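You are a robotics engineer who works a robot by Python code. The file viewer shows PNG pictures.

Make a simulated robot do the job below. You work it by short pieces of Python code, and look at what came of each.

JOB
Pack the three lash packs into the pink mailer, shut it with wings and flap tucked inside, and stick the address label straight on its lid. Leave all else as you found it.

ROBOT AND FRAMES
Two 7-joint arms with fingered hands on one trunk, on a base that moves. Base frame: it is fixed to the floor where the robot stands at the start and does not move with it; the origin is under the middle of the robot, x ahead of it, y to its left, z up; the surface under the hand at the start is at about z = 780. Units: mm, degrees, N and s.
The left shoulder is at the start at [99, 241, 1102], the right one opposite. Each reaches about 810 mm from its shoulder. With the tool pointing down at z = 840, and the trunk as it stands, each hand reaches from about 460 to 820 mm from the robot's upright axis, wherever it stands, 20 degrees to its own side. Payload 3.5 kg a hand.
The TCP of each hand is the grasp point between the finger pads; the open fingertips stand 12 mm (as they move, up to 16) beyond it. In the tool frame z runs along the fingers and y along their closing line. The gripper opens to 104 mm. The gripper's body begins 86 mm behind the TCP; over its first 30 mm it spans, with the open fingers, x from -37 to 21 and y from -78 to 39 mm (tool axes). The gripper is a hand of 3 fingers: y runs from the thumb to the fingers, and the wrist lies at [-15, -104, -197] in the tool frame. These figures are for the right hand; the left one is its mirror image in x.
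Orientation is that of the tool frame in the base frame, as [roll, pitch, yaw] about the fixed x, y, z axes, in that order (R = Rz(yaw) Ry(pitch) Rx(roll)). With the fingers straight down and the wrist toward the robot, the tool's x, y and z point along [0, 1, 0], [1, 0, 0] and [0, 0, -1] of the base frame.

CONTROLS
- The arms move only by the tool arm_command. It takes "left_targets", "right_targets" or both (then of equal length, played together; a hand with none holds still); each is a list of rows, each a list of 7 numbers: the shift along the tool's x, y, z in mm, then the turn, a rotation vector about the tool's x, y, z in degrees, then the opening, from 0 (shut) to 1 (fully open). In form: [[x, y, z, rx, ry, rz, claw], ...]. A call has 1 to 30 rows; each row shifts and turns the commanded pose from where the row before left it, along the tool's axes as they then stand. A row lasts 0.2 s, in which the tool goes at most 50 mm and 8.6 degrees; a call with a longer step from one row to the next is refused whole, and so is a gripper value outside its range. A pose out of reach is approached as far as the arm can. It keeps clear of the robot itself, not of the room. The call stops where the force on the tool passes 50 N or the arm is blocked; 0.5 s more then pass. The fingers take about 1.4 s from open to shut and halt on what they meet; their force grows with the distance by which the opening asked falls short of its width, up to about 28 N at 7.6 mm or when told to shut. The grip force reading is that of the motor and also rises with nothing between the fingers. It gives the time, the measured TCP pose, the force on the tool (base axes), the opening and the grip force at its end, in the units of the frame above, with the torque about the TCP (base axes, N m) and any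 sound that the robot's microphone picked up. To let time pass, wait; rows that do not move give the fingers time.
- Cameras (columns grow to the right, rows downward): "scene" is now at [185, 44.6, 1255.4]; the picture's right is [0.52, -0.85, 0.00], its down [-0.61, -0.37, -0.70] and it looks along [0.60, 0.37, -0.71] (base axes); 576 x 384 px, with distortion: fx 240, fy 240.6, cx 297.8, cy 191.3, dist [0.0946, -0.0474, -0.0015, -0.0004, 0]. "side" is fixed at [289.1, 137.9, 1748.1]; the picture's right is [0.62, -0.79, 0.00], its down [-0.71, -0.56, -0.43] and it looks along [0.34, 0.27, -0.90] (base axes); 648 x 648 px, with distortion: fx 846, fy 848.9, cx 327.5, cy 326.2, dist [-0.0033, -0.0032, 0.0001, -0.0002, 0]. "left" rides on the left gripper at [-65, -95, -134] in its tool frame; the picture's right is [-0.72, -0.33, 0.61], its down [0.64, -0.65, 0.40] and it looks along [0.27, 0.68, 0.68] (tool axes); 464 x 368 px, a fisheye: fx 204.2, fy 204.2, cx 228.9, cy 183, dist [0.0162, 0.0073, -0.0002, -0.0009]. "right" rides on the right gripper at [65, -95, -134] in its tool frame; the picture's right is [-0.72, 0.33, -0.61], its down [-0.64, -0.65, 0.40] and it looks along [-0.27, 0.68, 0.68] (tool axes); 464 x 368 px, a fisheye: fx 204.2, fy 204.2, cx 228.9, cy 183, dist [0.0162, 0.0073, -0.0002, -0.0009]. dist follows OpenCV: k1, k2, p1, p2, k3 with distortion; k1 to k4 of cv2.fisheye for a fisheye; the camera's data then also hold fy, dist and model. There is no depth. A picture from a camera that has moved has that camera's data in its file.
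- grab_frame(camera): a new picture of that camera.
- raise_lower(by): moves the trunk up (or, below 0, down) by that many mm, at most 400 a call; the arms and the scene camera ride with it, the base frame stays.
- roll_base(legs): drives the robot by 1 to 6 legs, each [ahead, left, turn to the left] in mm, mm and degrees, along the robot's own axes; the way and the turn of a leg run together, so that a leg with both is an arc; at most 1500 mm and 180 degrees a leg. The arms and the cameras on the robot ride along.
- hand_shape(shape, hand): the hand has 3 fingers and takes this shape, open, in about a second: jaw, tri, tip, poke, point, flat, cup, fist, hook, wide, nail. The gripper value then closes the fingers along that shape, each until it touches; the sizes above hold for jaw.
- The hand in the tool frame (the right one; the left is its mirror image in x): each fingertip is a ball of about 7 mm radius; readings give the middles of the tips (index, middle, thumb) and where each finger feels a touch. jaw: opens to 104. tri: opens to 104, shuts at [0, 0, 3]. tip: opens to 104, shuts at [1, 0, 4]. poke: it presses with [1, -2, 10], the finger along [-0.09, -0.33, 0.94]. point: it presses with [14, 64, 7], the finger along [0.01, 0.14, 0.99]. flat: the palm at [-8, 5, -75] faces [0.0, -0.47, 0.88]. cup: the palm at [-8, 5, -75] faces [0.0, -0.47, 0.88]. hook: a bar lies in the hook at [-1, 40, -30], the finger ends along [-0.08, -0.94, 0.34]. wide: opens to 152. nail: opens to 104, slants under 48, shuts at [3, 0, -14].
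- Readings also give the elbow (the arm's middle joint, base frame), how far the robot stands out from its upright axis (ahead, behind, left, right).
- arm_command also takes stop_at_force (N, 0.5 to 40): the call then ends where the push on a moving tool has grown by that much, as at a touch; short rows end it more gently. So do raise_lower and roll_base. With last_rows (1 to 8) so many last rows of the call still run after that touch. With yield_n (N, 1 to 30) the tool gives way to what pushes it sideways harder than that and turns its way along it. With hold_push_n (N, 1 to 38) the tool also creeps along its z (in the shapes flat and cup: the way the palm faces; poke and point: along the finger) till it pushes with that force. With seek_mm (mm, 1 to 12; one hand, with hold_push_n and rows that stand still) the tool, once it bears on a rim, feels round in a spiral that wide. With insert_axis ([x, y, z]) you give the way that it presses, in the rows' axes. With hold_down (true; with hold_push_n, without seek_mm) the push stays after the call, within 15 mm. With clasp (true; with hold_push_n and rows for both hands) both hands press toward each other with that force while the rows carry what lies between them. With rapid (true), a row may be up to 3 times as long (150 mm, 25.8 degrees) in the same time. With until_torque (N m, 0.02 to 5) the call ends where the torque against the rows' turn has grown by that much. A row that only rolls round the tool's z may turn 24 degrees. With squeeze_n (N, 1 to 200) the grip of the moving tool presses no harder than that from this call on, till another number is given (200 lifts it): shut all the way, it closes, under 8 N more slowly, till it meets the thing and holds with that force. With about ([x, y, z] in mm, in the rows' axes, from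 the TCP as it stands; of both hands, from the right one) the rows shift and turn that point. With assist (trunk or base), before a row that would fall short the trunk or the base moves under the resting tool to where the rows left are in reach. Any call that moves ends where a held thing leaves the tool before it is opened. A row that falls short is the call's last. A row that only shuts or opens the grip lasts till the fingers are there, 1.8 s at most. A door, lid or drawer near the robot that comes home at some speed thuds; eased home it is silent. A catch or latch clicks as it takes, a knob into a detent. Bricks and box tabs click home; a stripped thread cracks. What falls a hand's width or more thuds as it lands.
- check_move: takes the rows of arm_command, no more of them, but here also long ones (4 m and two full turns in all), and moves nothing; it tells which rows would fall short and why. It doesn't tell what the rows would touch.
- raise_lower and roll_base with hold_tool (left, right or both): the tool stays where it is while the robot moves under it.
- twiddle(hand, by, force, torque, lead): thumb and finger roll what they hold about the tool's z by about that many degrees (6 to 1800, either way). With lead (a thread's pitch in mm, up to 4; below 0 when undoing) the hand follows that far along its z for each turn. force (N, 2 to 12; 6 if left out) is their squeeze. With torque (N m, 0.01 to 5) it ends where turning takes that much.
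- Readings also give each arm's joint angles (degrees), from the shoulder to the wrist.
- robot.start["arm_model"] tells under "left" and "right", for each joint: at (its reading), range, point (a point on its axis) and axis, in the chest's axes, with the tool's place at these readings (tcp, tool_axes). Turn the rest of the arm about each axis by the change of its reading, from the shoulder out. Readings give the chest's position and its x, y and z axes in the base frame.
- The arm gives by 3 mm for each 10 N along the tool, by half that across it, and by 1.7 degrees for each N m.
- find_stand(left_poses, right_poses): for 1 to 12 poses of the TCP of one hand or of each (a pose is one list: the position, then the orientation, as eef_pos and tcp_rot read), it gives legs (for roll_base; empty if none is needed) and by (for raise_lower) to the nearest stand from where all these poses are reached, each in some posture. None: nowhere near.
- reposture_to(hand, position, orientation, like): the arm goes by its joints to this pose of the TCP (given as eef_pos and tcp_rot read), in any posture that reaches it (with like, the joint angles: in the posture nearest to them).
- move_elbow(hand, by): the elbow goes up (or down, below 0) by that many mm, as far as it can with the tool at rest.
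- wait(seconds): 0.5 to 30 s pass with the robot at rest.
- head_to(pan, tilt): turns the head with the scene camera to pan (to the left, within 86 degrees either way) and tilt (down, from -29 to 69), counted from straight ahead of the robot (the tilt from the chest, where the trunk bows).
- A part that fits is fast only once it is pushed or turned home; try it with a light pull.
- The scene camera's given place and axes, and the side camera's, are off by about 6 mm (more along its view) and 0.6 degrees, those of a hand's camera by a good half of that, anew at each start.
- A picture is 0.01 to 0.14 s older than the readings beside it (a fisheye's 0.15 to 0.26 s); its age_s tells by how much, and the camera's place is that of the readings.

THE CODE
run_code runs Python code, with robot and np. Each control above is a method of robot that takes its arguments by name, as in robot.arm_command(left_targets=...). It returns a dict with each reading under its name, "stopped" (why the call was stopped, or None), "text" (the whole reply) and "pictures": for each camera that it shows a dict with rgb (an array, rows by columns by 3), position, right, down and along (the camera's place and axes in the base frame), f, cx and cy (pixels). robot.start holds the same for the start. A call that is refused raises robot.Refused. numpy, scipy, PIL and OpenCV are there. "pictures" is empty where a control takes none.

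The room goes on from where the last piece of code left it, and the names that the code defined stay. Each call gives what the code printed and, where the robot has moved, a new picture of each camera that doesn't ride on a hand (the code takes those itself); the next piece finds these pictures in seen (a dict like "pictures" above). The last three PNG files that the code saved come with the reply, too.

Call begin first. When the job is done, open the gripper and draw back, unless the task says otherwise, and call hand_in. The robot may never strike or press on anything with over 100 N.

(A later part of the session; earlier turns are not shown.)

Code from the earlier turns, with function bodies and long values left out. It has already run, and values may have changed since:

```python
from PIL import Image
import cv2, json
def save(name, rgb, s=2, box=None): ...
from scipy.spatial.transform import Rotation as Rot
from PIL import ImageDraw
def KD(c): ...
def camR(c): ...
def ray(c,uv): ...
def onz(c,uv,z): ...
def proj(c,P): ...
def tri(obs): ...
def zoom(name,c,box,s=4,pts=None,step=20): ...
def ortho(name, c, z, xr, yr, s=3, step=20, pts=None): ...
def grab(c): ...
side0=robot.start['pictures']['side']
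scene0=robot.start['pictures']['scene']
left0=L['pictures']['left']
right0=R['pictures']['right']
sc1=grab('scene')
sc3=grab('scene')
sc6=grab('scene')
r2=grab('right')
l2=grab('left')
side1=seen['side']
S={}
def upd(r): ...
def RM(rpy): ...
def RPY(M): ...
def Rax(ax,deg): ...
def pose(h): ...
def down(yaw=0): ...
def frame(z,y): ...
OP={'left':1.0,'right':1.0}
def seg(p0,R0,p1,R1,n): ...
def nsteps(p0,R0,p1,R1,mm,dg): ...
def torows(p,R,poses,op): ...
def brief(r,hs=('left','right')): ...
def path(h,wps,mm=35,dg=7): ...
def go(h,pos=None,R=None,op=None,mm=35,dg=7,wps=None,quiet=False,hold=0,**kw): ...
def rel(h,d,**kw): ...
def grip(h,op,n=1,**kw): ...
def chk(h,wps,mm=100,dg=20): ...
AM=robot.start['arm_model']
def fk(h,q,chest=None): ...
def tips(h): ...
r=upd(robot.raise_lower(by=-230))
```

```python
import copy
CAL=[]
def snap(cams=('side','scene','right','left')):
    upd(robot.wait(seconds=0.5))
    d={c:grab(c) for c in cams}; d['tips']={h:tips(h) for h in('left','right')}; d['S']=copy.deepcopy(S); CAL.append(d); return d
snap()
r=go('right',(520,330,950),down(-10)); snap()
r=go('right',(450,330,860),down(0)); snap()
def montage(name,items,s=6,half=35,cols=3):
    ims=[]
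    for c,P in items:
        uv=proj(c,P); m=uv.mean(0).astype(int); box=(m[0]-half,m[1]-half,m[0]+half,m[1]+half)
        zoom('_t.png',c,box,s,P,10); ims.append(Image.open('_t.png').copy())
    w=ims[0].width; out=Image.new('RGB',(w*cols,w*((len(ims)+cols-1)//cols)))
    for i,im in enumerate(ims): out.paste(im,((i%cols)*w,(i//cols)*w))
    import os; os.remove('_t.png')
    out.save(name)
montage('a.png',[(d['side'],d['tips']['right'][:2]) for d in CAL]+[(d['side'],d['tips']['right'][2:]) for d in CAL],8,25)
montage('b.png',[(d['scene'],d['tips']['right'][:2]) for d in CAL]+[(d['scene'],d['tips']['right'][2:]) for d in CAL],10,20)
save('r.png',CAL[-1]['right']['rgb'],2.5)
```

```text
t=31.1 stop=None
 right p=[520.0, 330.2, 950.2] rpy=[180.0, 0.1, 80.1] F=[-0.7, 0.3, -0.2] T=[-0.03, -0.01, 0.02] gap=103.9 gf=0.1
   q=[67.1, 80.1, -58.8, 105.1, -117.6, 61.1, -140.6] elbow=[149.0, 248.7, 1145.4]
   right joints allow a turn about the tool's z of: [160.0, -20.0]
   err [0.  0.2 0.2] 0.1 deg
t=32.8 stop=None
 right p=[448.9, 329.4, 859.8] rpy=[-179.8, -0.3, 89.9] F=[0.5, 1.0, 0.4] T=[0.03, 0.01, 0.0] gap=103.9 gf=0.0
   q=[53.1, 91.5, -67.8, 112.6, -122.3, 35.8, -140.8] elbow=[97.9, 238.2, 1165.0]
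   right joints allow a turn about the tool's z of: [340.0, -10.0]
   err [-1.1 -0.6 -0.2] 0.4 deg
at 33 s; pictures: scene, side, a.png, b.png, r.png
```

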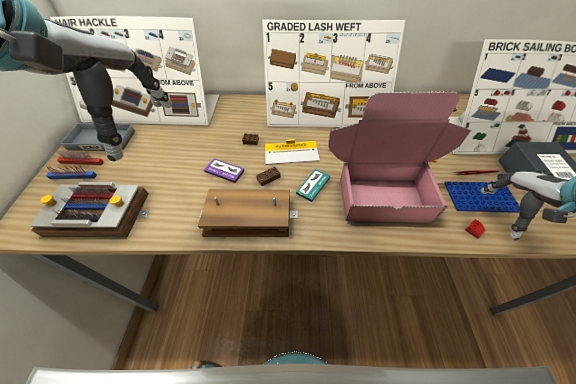

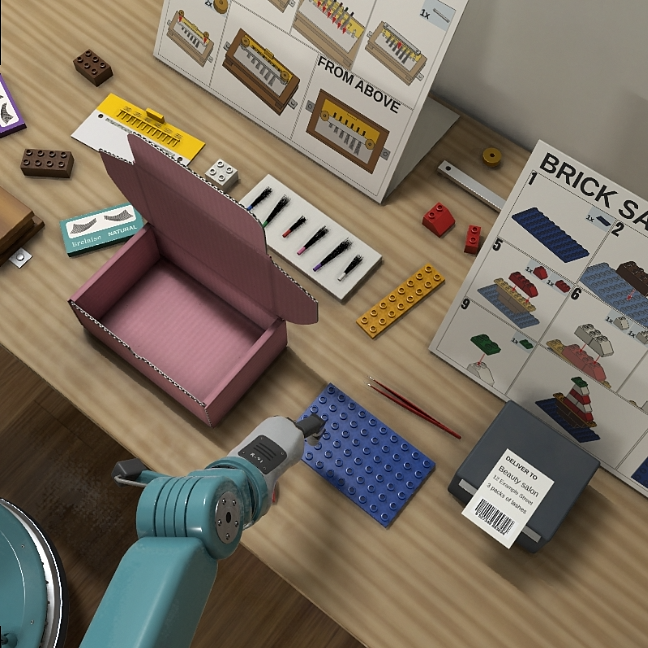

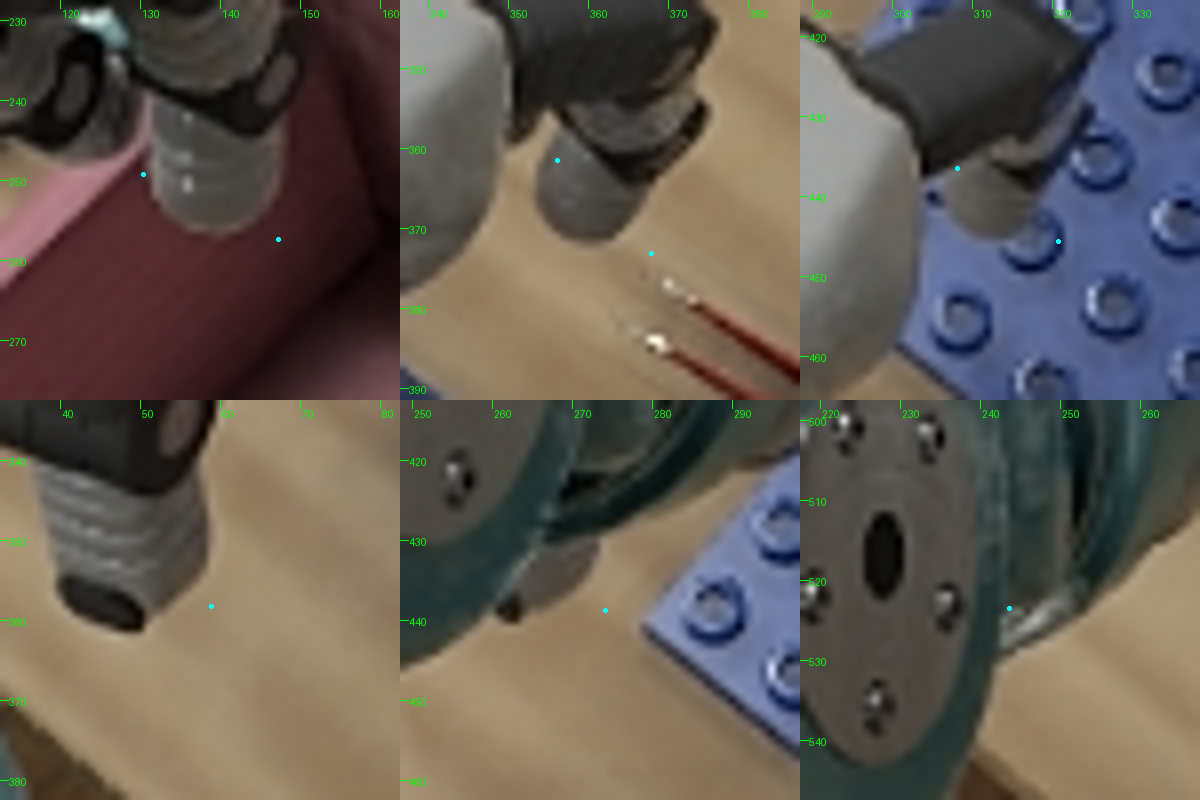

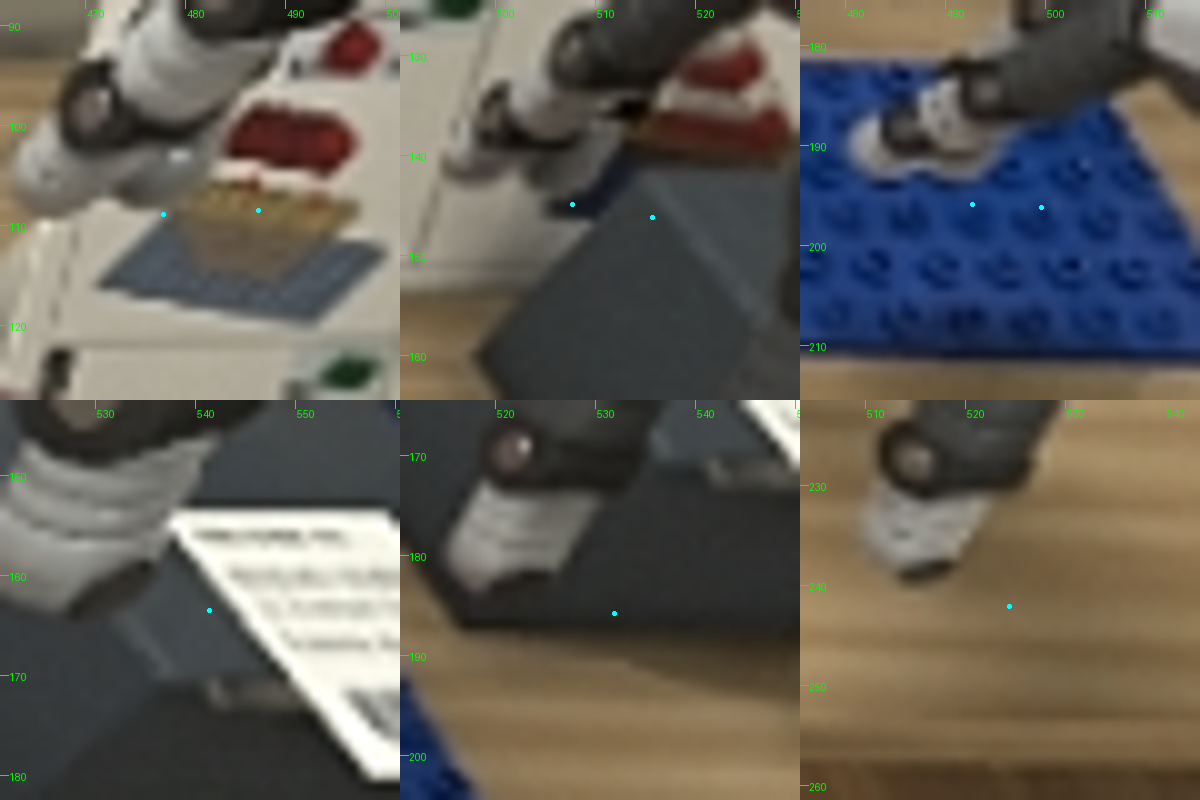

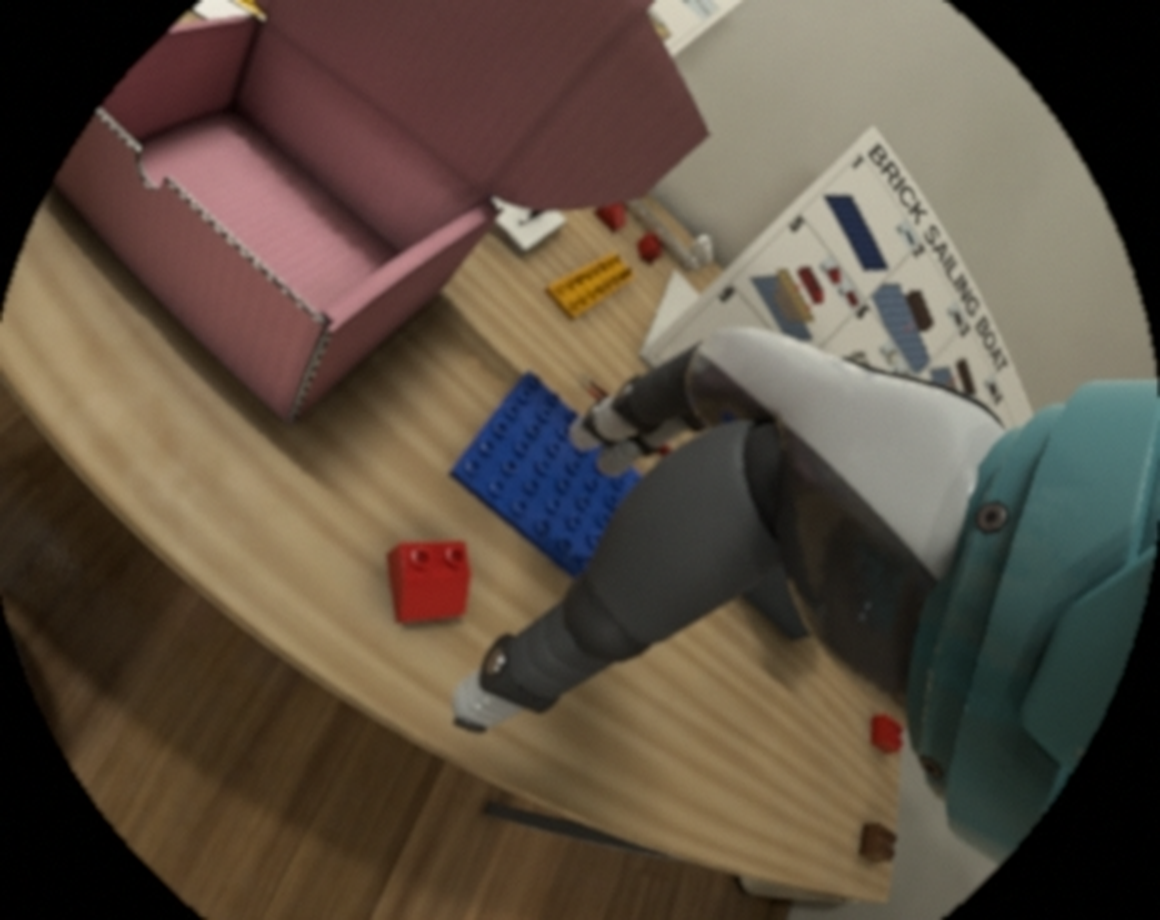

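```python
from scipy.optimize import least_squares
CORR={c:np.zeros(6) for c in('side','scene','left','right')}
def cor(c,name,x=None):
    x=CORR[name] if x is None else x
    c=c.get('raw',c)
    R0=camR(c); R1=R0@Rot.from_rotvec(np.radians(x[3:])).as_matrix()
    d=dict(c); d['raw']=c; d['position']=np.array(c['position'])+R0@x[:3]; d['right'],d['down'],d['along']=R1.T
    return d
KN=[]  # known points: name, cam, P, uv
def addk(name,c,P,off): KN.append((name,c,P,proj(c,P)[0]+np.array(off)))
for i,j,o in[(0,1,(-7.9,-8.6)),(0,0,(-7.3,-8)),(1,1,(-7.9,-7.3)),(2,1,(-7.9,-5.8)),(0,2,(-8.9,-7.6))]: addk('side',CAL[i]['side'],CAL[i]['tips']['right'][j],o)
for i,j,o in[(0,0,(-10.8,-3.9)),(0,1,(-10.3,-4)),(1,0,(-10.2,-4.9)),(1,1,(-10,-5.2)),(2,0,(-9.9,-4.9)),(2,1,(-9.6,-5)),(0,2,(-13.9,-6.5)),(1,2,(-11.9,-6.5)),(2,2,(-10.4,-6.1))]: addk('scene',CAL[i]['scene'],CAL[i]['tips']['right'][j],o)
FE={}; FP={}
def BA():
    names=list(CORR); fn=list(FE)
    for f in fn:
        FP[f]=tri([(cor(c,n),uv) for n,c,uv in FE[f]])[0]
    x0=np.concatenate([CORR[n] for n in names]+[FP[f] for f in fn])
    def res(x):
        out=[]; X={n:x[6*i:6*i+6] for i,n in enumerate(names)}; cache={}
        def cc(c,n):
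            if id(c) not in cache: cache[id(c)]=cor(c,n,X[n])
            return cache[id(c)]
        for n in names:
            k=1 if n in('side','scene') else .55
            out+=list(X[n]/(k*np.array([6,6,10,.6,.6,.6])))
        for n,c,P,uv in KN: out+=list((proj(cc(c,n),P)[0]-uv)/0.8)
        for i,f in enumerate(fn):
            P=x[24+3*i:27+3*i]
            for n,c,uv in FE[f]: out+=list((proj(cc(c,n),P)[0]-np.array(uv))/0.5)
        return np.array(out)
    s=least_squares(res,x0,loss='soft_l1',f_scale=2)
    for i,n in enumerate(names): CORR[n]=s.x[6*i:6*i+6]; print(n,np.round(CORR[n],2).tolist())
    for i,f in enumerate(fn):
        FP[f]=s.x[24+3*i:27+3*i]; print(f,FP[f],np.array([np.linalg.norm(proj(cor(c,n),FP[f])[0]-uv) for n,c,uv in FE[f]]))
    print('known',np.array([np.linalg.norm(proj(cor(c,n),P)[0]-uv) for n,c,P,uv in KN]))
BA()
sd=cor(side1,'side')
guess={'bp_nl':onz(sd,(279.5,441),786),'bp_fl':onz(sd,(330,383),786),'bp_fr':onz(sd,(435,464),786),'bp_nr':onz(sd,(387,526),786),
 'box_nr':onz(sd,(205.5,405),850),'box_nl':onz(sd,(67.5,300),850),'sign_tl':onz(sd,(540,140),1045),'lab_nl':onz(sd,(460.5,512.5),865),'card_nl':onz(sd,(70.5,135),781),'wingR':onz(sd,(317,301),975),'teal_nl':onz(sd,(59.5,220),794),'wingL':onz(sd,(98.5,149),975)}
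for k,v in guess.items(): print(k,v)
def mont2(name,items,px=200,cols=6):
    out=Image.new('RGB',(px*cols,px*((len(items)+cols-1)//cols))); org=[]
    for i,(lab,c,P,half) in enumerate(items):
        uv=proj(c,P)[0]; s=px/(2*half)
        M=np.array([[1/s,0,uv[0]-(px/2)/s],[0,1/s,uv[1]-(px/2)/s]])
        im=Image.fromarray(cv2.warpAffine(np.asarray(c['rgb']).astype(np.uint8),M,(px,px),flags=cv2.INTER_CUBIC|cv2.WARP_INVERSE_MAP))
        d=ImageDraw.Draw(im); d.ellipse([px/2-1.5,px/2-1.5,px/2+1.5,px/2+1.5],fill=(0,255,255)); d.text((2,2),'%d %s'%(i,lab),fill=(0,255,0)); d.rectangle([0,0,px,px],outline=(0,0,0))
        out.paste(im,((i%cols)*px,(i//cols)*px)); org.append((uv,s,(i%cols)*px+px/2,(i//cols)*px+px/2))
    out.save(name); return org
views=[('side',side1),('scene',sc6),('scene',sc3),('scene',scene0),('right',CAL[2]['right']),('left',left0)]
fs=['bp_nl','bp_fl','box_nr','box_nl','sign_tl','wingR']
org1=mont2('a.png',[(f,cor(c,n),guess[f],10) for f in fs for n,c in views])
```

```text
side [-0.11, 3.29, 1.11, -0.24, 0.51, -0.16]
scene [3.84, 3.97, -4.24, -0.44, 0.87, 0.48]
left [0.0, 0.0, 0.0, 0.0, 0.0, 0.0]
right [0.0, 0.0, 0.0, 0.0, 0.0, 0.0]
known [0.6 0.7 0.8 0.7 0.5 0.4 0.7 0.5 0.7 0.6 0.3 0.3 1.  0.8]
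bp_nl [498.6 361.7 786. ]
bp_fl [593.1 359.7 786. ]
bp_fr [588.9 201.3 786. ]
bp_nr [496.4 203.  786. ]
box_nr [465.7 438.4 850. ]
box_nl [463.6 654.2 850. ]
sign_tl [ 854.1  293.4 1045. ]
lab_nl [537.8 145.2 865. ]
card_nl [663.9 877.5 781. ]
wingR [595.4 381.2 975. ]
teal_nl [551.8 779.6 794. ]
wingL [593.8 690.2 975. ]
at 33 s; pictures: a.png
```

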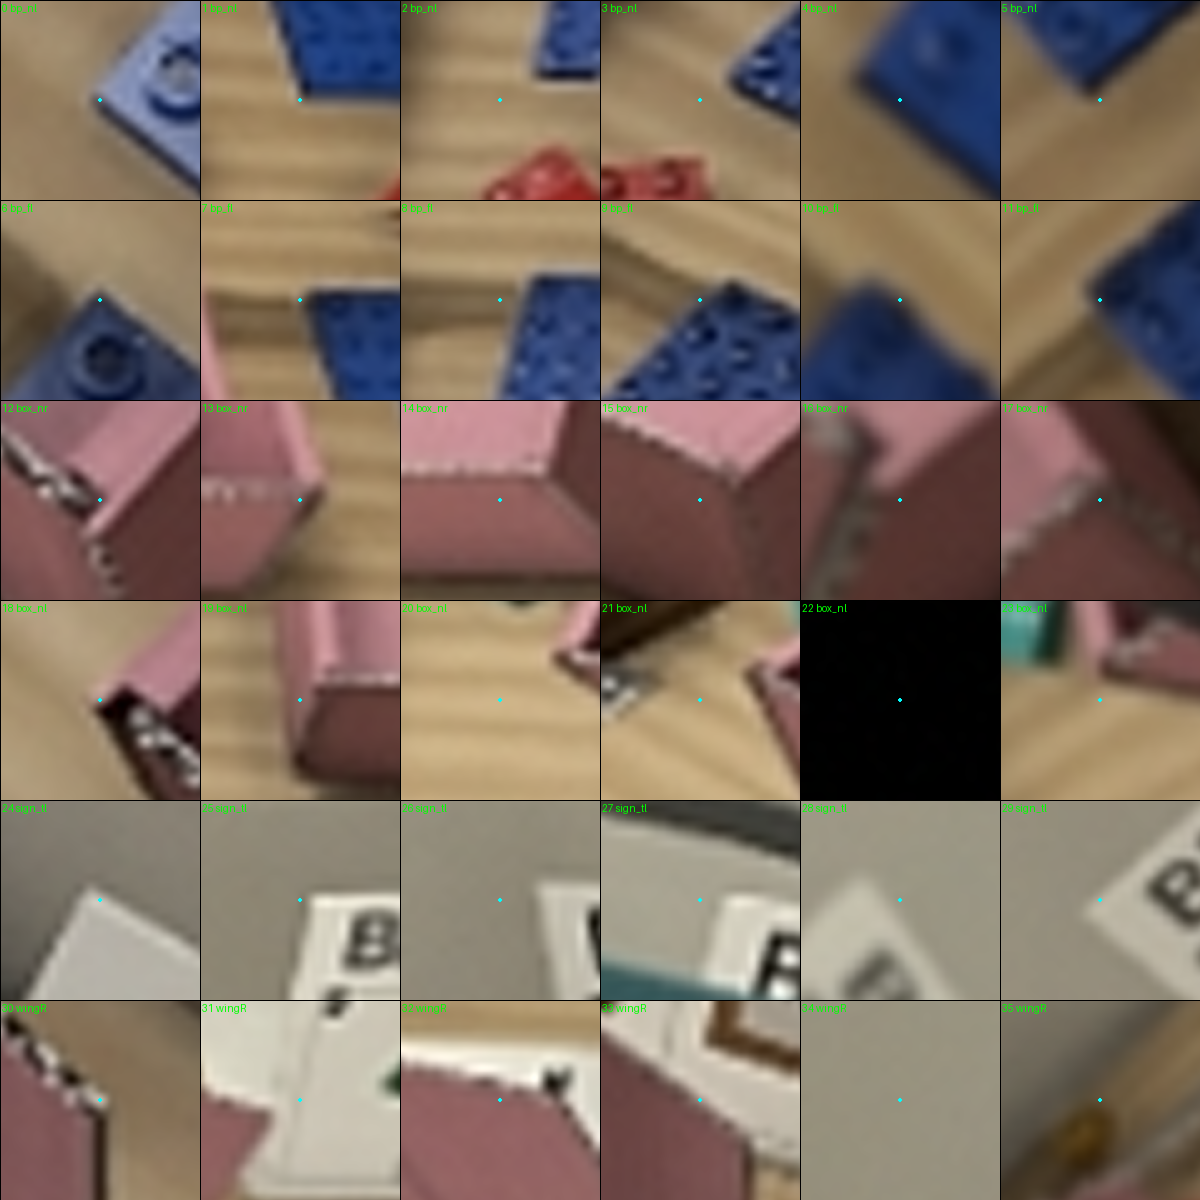

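```python
def addp(org,fs,views,picks):
    for i,(x,y) in picks.items():
        uv,s,cx,cy=org[i]; f=fs[i//len(views)]; n,c=views[i%len(views)]
        FE.setdefault(f,[]).append((n,c,uv+np.array([x-cx,y-cy])/s))
addp(org1,fs,views,{0:(92,96),1:(303,92),2:(534,72),3:(727,74),4:(853,70),5:(1088,86),
 6:(100,290),7:(305,291),8:(531,275),9:(731,281),10:(873,273),11:(1085,287),
 12:(90,535),13:(325,488),14:(546,472),15:(738,484),16:(880,492),17:(1107,473),
 18:(92,704),19:(315,684),20:(553,654),21:(747,668),23:(1100,664),
 24:(90,886),25:(311,895),26:(535,882),27:(726,895),28:(862,872),29:(1084,911),
 30:(103,1106),31:(275,1114),32:(553,1096),33:(752,1152)})
FE['wingR'].append(('right',CAL[2]['right'],np.array([709/2.5-.5,133/2.5-.5])))
BA()
sd=cor(side1,'side')
guess.update({'bp_fr':onz(sd,(435,464),FP['bp_nl'][2]),'lab_nl':onz(sd,(460.5,512.5),865),'lab_fr':onz(sd,(553.5,481),865),'card_nl':onz(sd,(70.5,135),781),'teal_nl':onz(sd,(59.5,220),794),'wingL':onz(sd,(98.5,149),FP['wingR'][2])})
views2=[('side',side1),('scene',sc6),('scene',CAL[0]['scene']),('right',right0),('right',r2),('left',l2)]
fs2=['bp_fr','lab_nl','lab_fr','card_nl','teal_nl','wingL']
org2=mont2('a.png',[(f,cor(c,n),guess[f],10) for f in fs2 for n,c in views2])
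```

```text
side [-4.84, 2.61, 1.64, -0.27, 0.85, -0.2]
scene [0.77, 6.35, -12.23, -0.68, 0.63, -0.06]
left [1.29, 1.94, -5.1, -0.18, -0.02, 0.18]
right [3.38, 3.88, 0.11, -0.03, 0.19, 0.23]
bp_nl [499.5 362.3 783.5] [0.2 0.3 0.2 0.6 0.5 0.5]
bp_fl [595.4 359.7 784.6] [0.1 0.2 0.3 0.2 0.2 0.1]
box_nr [462.4 434.4 852.8] [0.5 0.5 0.2 0.5 0.3 0.3]
box_nl [463.5 651.7 852.4] [0.3 0.7 0.4 0.2 0.6]
sign_tl [ 856.4  295.4 1044.4] [0.2 0.2 0.1 0.1 0.1 0.4]
wingR [602.4 385.7 957.5] [0.  0.8 0.6 1.7 0.4]
known [0.5 0.7 0.9 0.8 0.4 1.1 0.3 1.2 1.1 1.1 0.6 1.  0.9 1.8]
at 33 s; pictures: a.png
```

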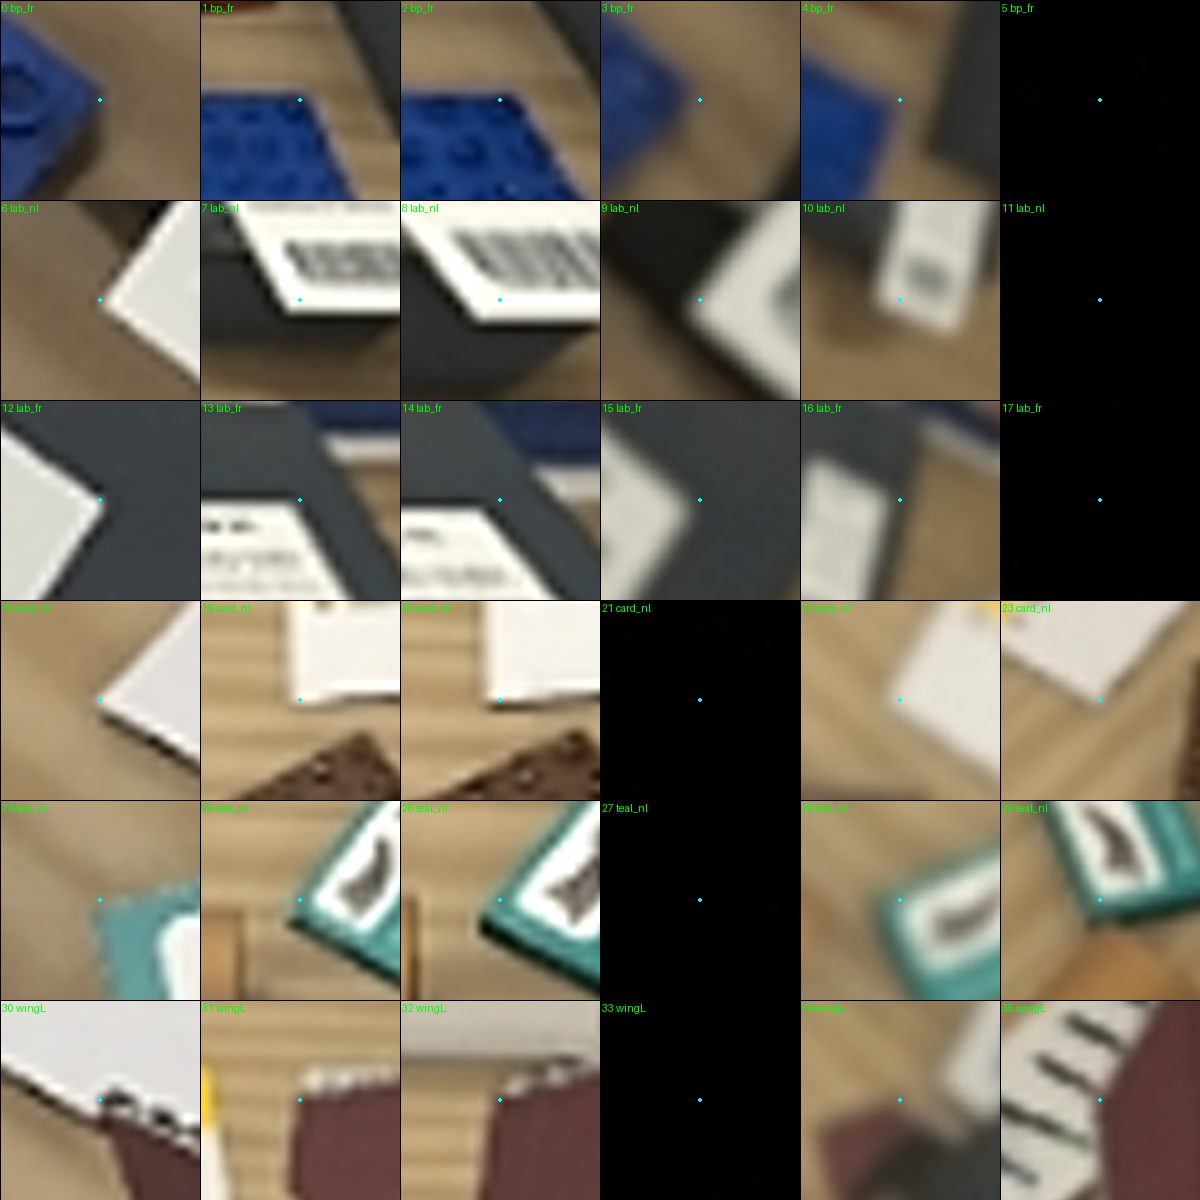

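```python
addp(org2,fs2,views2,{0:(103,95),1:(305,93),2:(512,93),3:(692,92),4:(897,103),
 6:(102,302),7:(287,313),8:(476,321),9:(685,310),10:(875,303),
 12:(105,506),13:(293,502),14:(481,509),15:(693,512),16:(892,493),
 18:(95,704),19:(293,704),20:(487,706),22:(887,700),23:(1098,704),
 24:(91,912),25:(288,914),26:(479,917),28:(870,900),29:(1091,918)})
BA()
def G(name): return cor(grab(name),name)
sd=cor(side1,'side'); zt=FP['teal_nl'][2]
ortho('a.png',sd,zt,(480,720),(650,1100),3,20)
ortho('b.png',cor(CAL[0]['scene'],'scene'),zt,(480,720),(650,1100),3,20)
ortho('c.png',cor(CAL[0]['left'],'left'),zt,(480,720),(650,1100),3,20)
```

```text
side [-4.14, 3.11, 1.28, -0.24, 0.8, -0.21]
scene [1.64, 6.24, -11.98, -0.68, 0.58, -0.07]
left [1.53, 1.29, -5.3, -0.27, -0.07, 0.25]
right [2.0, 3.59, 1.53, -0.01, 0.48, 0.18]
bp_nl [499.7 362.4 783.7] [0.1 0.2 0.2 0.5 0.3 0.5]
bp_fl [595.4 359.7 784.7] [0.2 0.2 0.3 0.3 0.4 0.2]
box_nr [462.5 434.2 852.7] [0.8 0.6 0.2 0.5 0.5 0.3]
box_nl [463.4 651.8 852.7] [0.4 0.7 0.4 0.2 0.6]
sign_tl [ 856.7  295.5 1044.3] [0.3 0.2 0.1 0.1 0.1 0.3]
wingR [602.8 386.  956.7] [0.1 1.  0.7 1.5 0.4]
bp_fr [590.2 200.6 787.2] [0.2 0.4 0.1 0.3 0.2]
lab_nl [540.1 144.6 857.4] [0.5 0.4 0.6 0.3 0.8]
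lab_fr [629.7  84.  859.3] [0.3 0.3 0.3 0.3 0.8]
card_nl [664.9 876.9 778.8] [0.1 0.1 0.5 0.3 0.2]
teal_nl [552.7 782.2 786.5] [0.1 0.3 0.2 0.4 0.3]
known [0.6 0.7 0.9 0.8 0.5 1.  0.2 1.3 1.2 1.1 0.6 1.1 1.  1.7]
at 33 s; pictures: a.png, b.png, c.png
```

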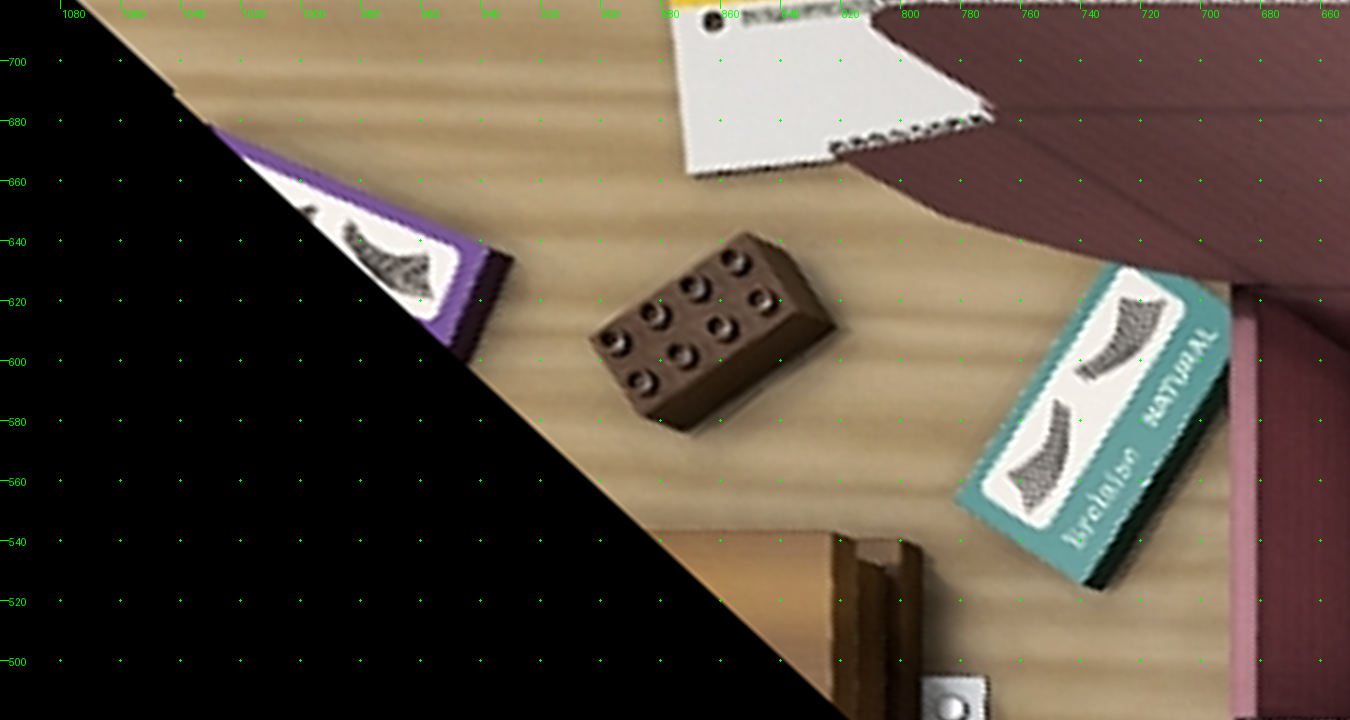

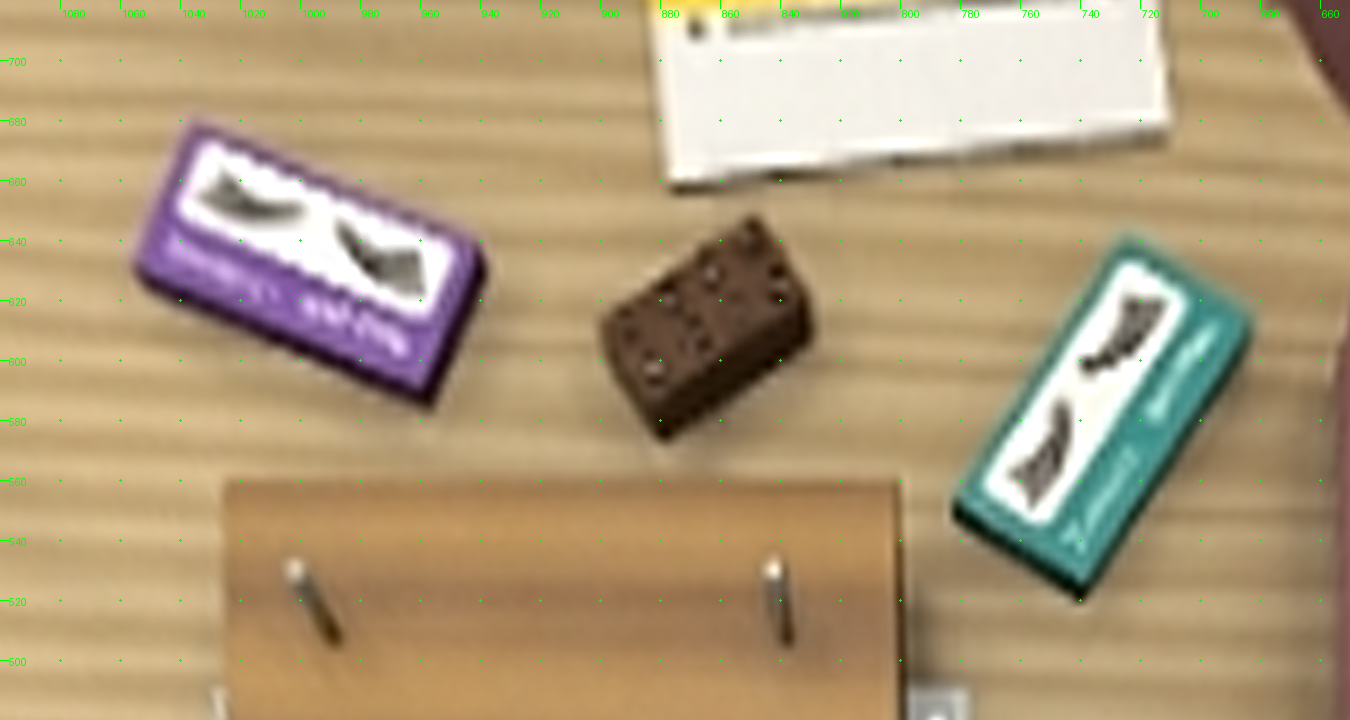

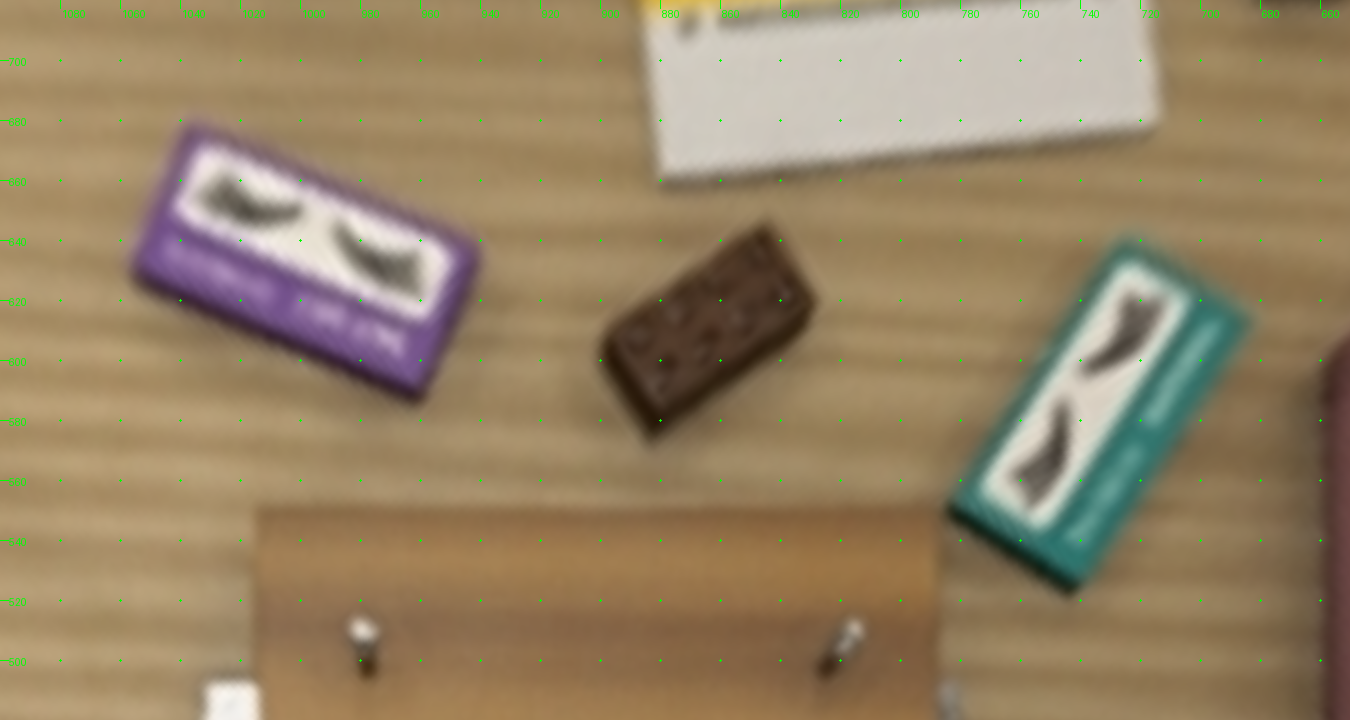

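```python
def goc(h,pos,R=None,tol=0.8,**kw):
    r=go(h,pos,R,quiet=True,**kw)
    if not r['stopped'] and np.linalg.norm(pose(h)[0]-np.array(pos))>tol:
        kw.pop('op',None); r=go(h,pos,R,quiet=True,**kw)
    brief(r,(h,)); return r
r=go('right',(430,400,1000),down(10),quiet=True)
chk('left',[((635,997.5,900),down(-23)),((635,997.5,785),None)])
r=go('left',(635,997.5,900),down(-23),op=0.75)
r=goc('left',(635,997.5,830),down(-23))
print(tips('left'))
c=G('left'); zoom('a.png',c,(100,80,380,340),4,tips('left'))
ortho('b.png',c,787,(560,720),(900,1100),4,20,pts=tips('left'))
```

```text
every row is in reach
left fingertips at the last pose, as now bent (base frame): [[685.0, 969.0, 782.0], [693.0, 984.0, 781.0], [580.0, 1021.0, 783.0]]
t=37.3 stop=None
 left p=[637.5, 998.9, 899.6] rpy=[-180.0, -0.3, 66.8] F=[-0.9, -0.1, 0.6] T=[-0.04, -0.01, -0.05] gap=77.6 gf=0.0
   q=[67.7, 34.7, -51.9, 78.5, 55.2, -65.4, 9.0] elbow=[300.8, 1172.5, 1053.6]
   left joints allow a turn about the tool's z of: [50.0, -110.0]
   err [ 2.5  1.4 -0.4] 0.4 deg
t=38.7 stop=None
 left p=[634.6, 997.5, 829.6] rpy=[179.9, 0.1, 66.8] F=[0.5, 0.1, -0.5] T=[-0.02, 0.01, 0.02] gap=77.6 gf=0.1
   q=[61.2, 32.9, -52.9, 73.8, 52.4, -56.7, 6.9] elbow=[288.2, 1169.1, 1024.3]
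   left joints allow a turn about the tool's z of: [50.0, -110.0]
[[ 674.7  974.   825.8]
 [ 682.   989.9  826. ]
 [ 590.9 1016.4  826.8]]
at 39 s; pictures: scene, side, a.png, b.png
```

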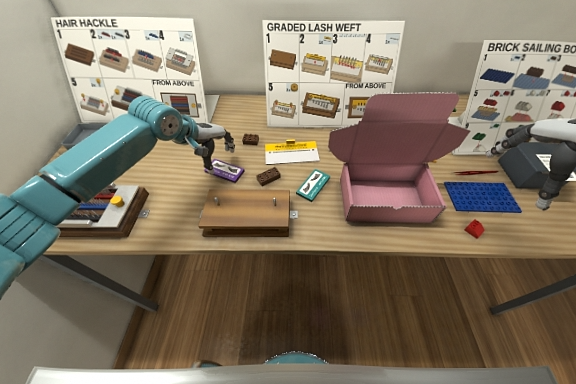

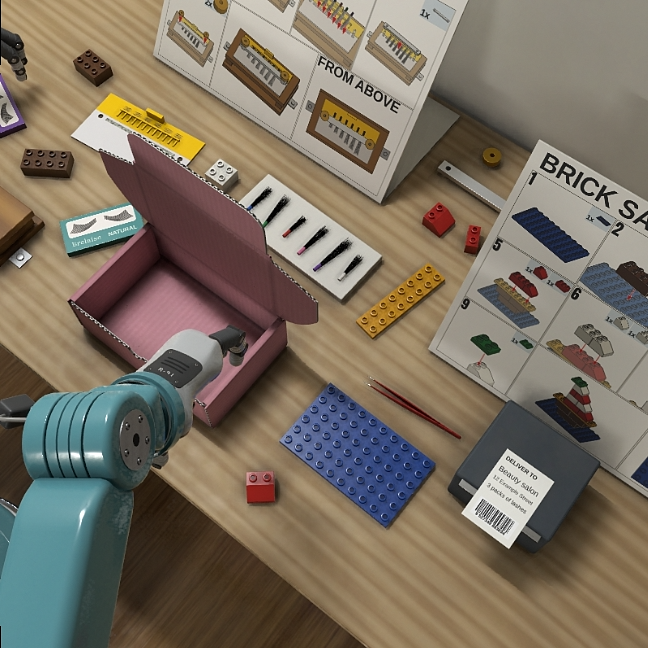

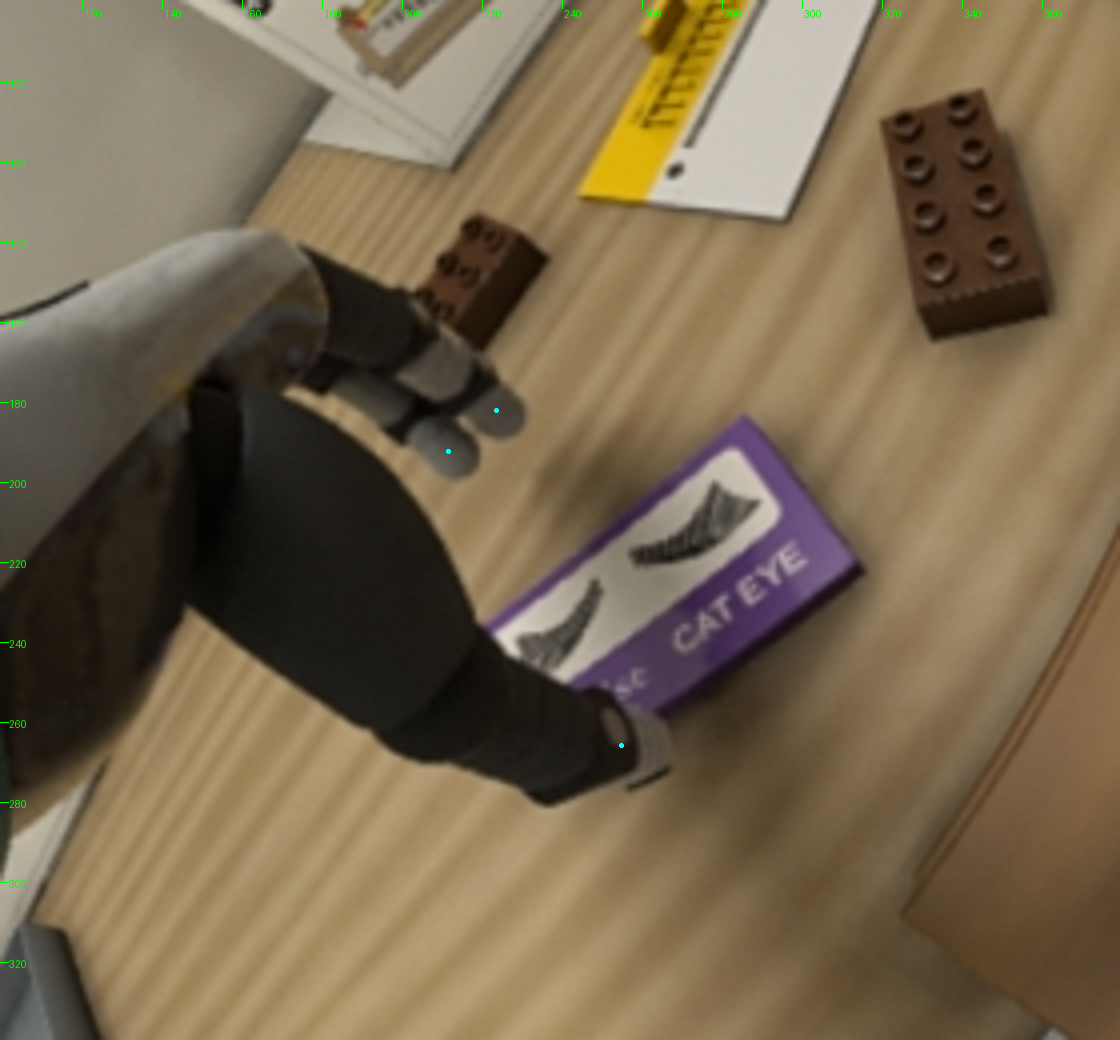

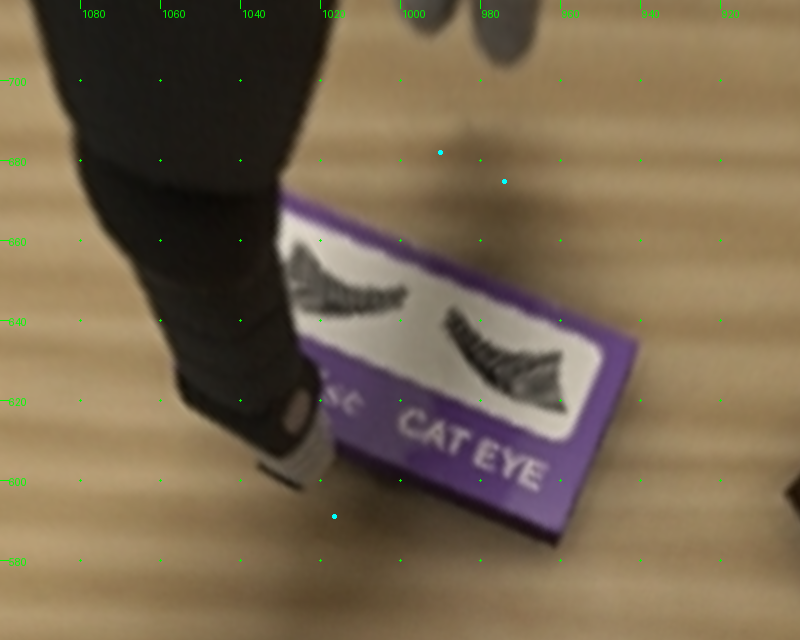

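```python
r=go('left',(633.5,999,800),down(-23),op=0.66,mm=15)
r=go('left',(633.5,999,778),down(-23),mm=3,stop_at_force=3)
print(tips('left'))
r=upd(robot.wait(seconds=0.5)); brief(r,('left',))
```

```text
t=39.5 stop=None
 left p=[632.9, 999.5, 798.4] rpy=[-179.9, -0.3, 67.3] F=[-0.6, 0.4, 0.5] T=[0.01, 0.0, -0.01] gap=66.8 gf=0.1
   q=[58.9, 31.6, -53.4, 70.6, 50.7, -53.1, 6.2] elbow=[283.7, 1161.0, 1015.7]
   left joints allow a turn about the tool's z of: [50.0, -100.0]
   err [-0.6  0.5 -1.6] 0.4 deg
t=41.1 stop=stopped in row 6 (left hand): the force on the tool changed by as much as was asked; the commanded pose now lies on the row's line, as far along as the tool got
 left p=[632.7, 998.1, 792.0] rpy=[179.8, -0.1, 67.2] F=[-0.6, -0.7, 1.6] T=[-0.05, -0.06, 0.01] gap=68.1 gf=0.0
   q=[58.2, 31.4, -53.3, 69.9, 50.9, -51.8, 5.3] elbow=[284.2, 1162.5, 1008.3]
   left_touch: [None, [7.9, 42.1, 12.2], None]
   left joints allow a turn about the tool's z of: [40.0, -100.0]
   stopped in row 6 (left hand): the force on the tool changed by as much as was asked; the commanded pose now lies on the row's line, as far along as the tool got
   err [-0.8 -0.9 14. ] 0.3 deg
[[ 669.   977.3  788.1]
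 [ 675.6  991.5  787.3]
 [ 593.7 1014.1  789. ]]
t=41.6 stop=None
 left p=[632.6, 998.2, 792.3] rpy=[-179.8, 0.1, 67.2] F=[0.1, 0.6, 0.7] T=[0.0, -0.03, 0.02] gap=68.3 gf=0.0
   q=[58.4, 31.3, -53.3, 69.6, 51.4, -52.2, 5.0] elbow=[285.0, 1159.9, 1012.9]
   left_mean force: [-0.18, 0.25, 1.13]
   left_touch: [None, [9.0, 42.0, 11.9], None]
   right_mean force: [0.33, 0.17, -0.45]
at 42 s; pictures: scene, side
```

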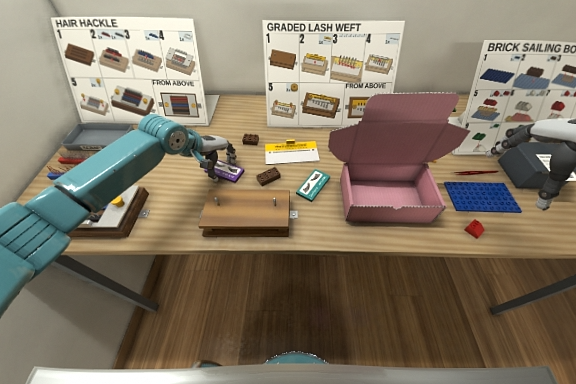

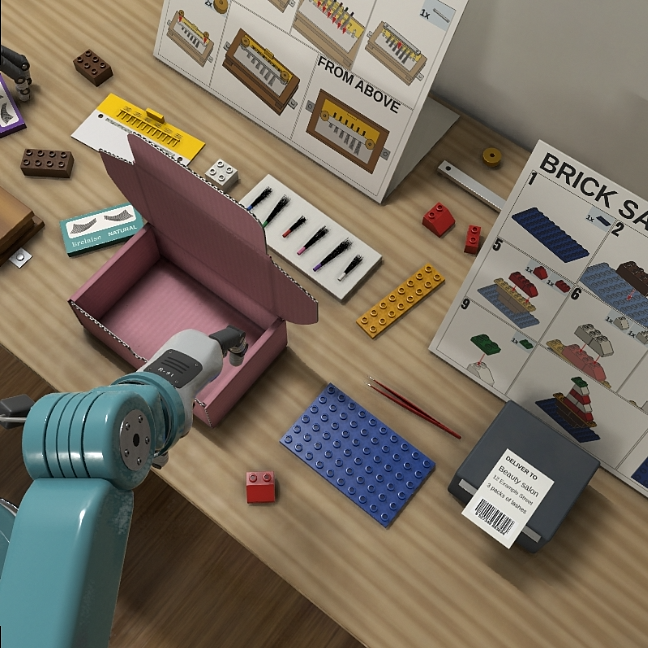

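```python
r=rel('left',(0,0,0.7),quiet=True)
r=grip('left',0,squeeze_n=10)
print(S['left_fingertips'])
r=rel('left',(0,0,40),mm=8)
c=G('left'); zoom('a.png',c,(100,80,380,340),4,tips('left'))
```

```text
t=43.4 stop=None
 left p=[632.7, 998.0, 792.3] rpy=[-179.9, 0.1, 67.2] F=[0.4, 0.4, 3.1] T=[-0.06, -0.12, 0.01] gap=48.2 gf=10.1
   q=[58.4, 31.2, -53.3, 69.5, 51.4, -52.1, 5.0] elbow=[285.0, 1159.9, 1012.9]
   left_mean force: [0.25, -0.37, 2.14]
   left_touch: [[-7.8, 29.4, 7.3], [11.4, 25.4, 4.4], [0.2, -27.0, 3.4]]
   right_mean force: [-0.06, -0.04, -0.13]
   left joints allow a turn about the tool's z of: [40.0, -100.0]
[[-6.4, 31.3, 3.5], [10.2, 31.4, 3.7], [0.5, -33.0, 2.7]]
t=44.8 stop=None
 left p=[631.0, 999.3, 829.9] rpy=[-179.8, 0.1, 67.2] F=[0.8, -0.1, 0.8] T=[-0.01, -0.03, 0.0] gap=46.7 gf=9.9
   q=[60.7, 33.2, -52.1, 74.8, 51.9, -57.7, 7.4] elbow=[288.5, 1168.8, 1022.6]
   left_touch: [[-5.8, 25.0, 3.9], [10.7, 25.0, 4.1], [0.2, -25.9, 3.1]]
   left joints allow a turn about the tool's z of: [50.0, -110.0]
   err [-1.7  1.3 -2.4] 0.1 deg
at 45 s; pictures: scene, side, a.png
```

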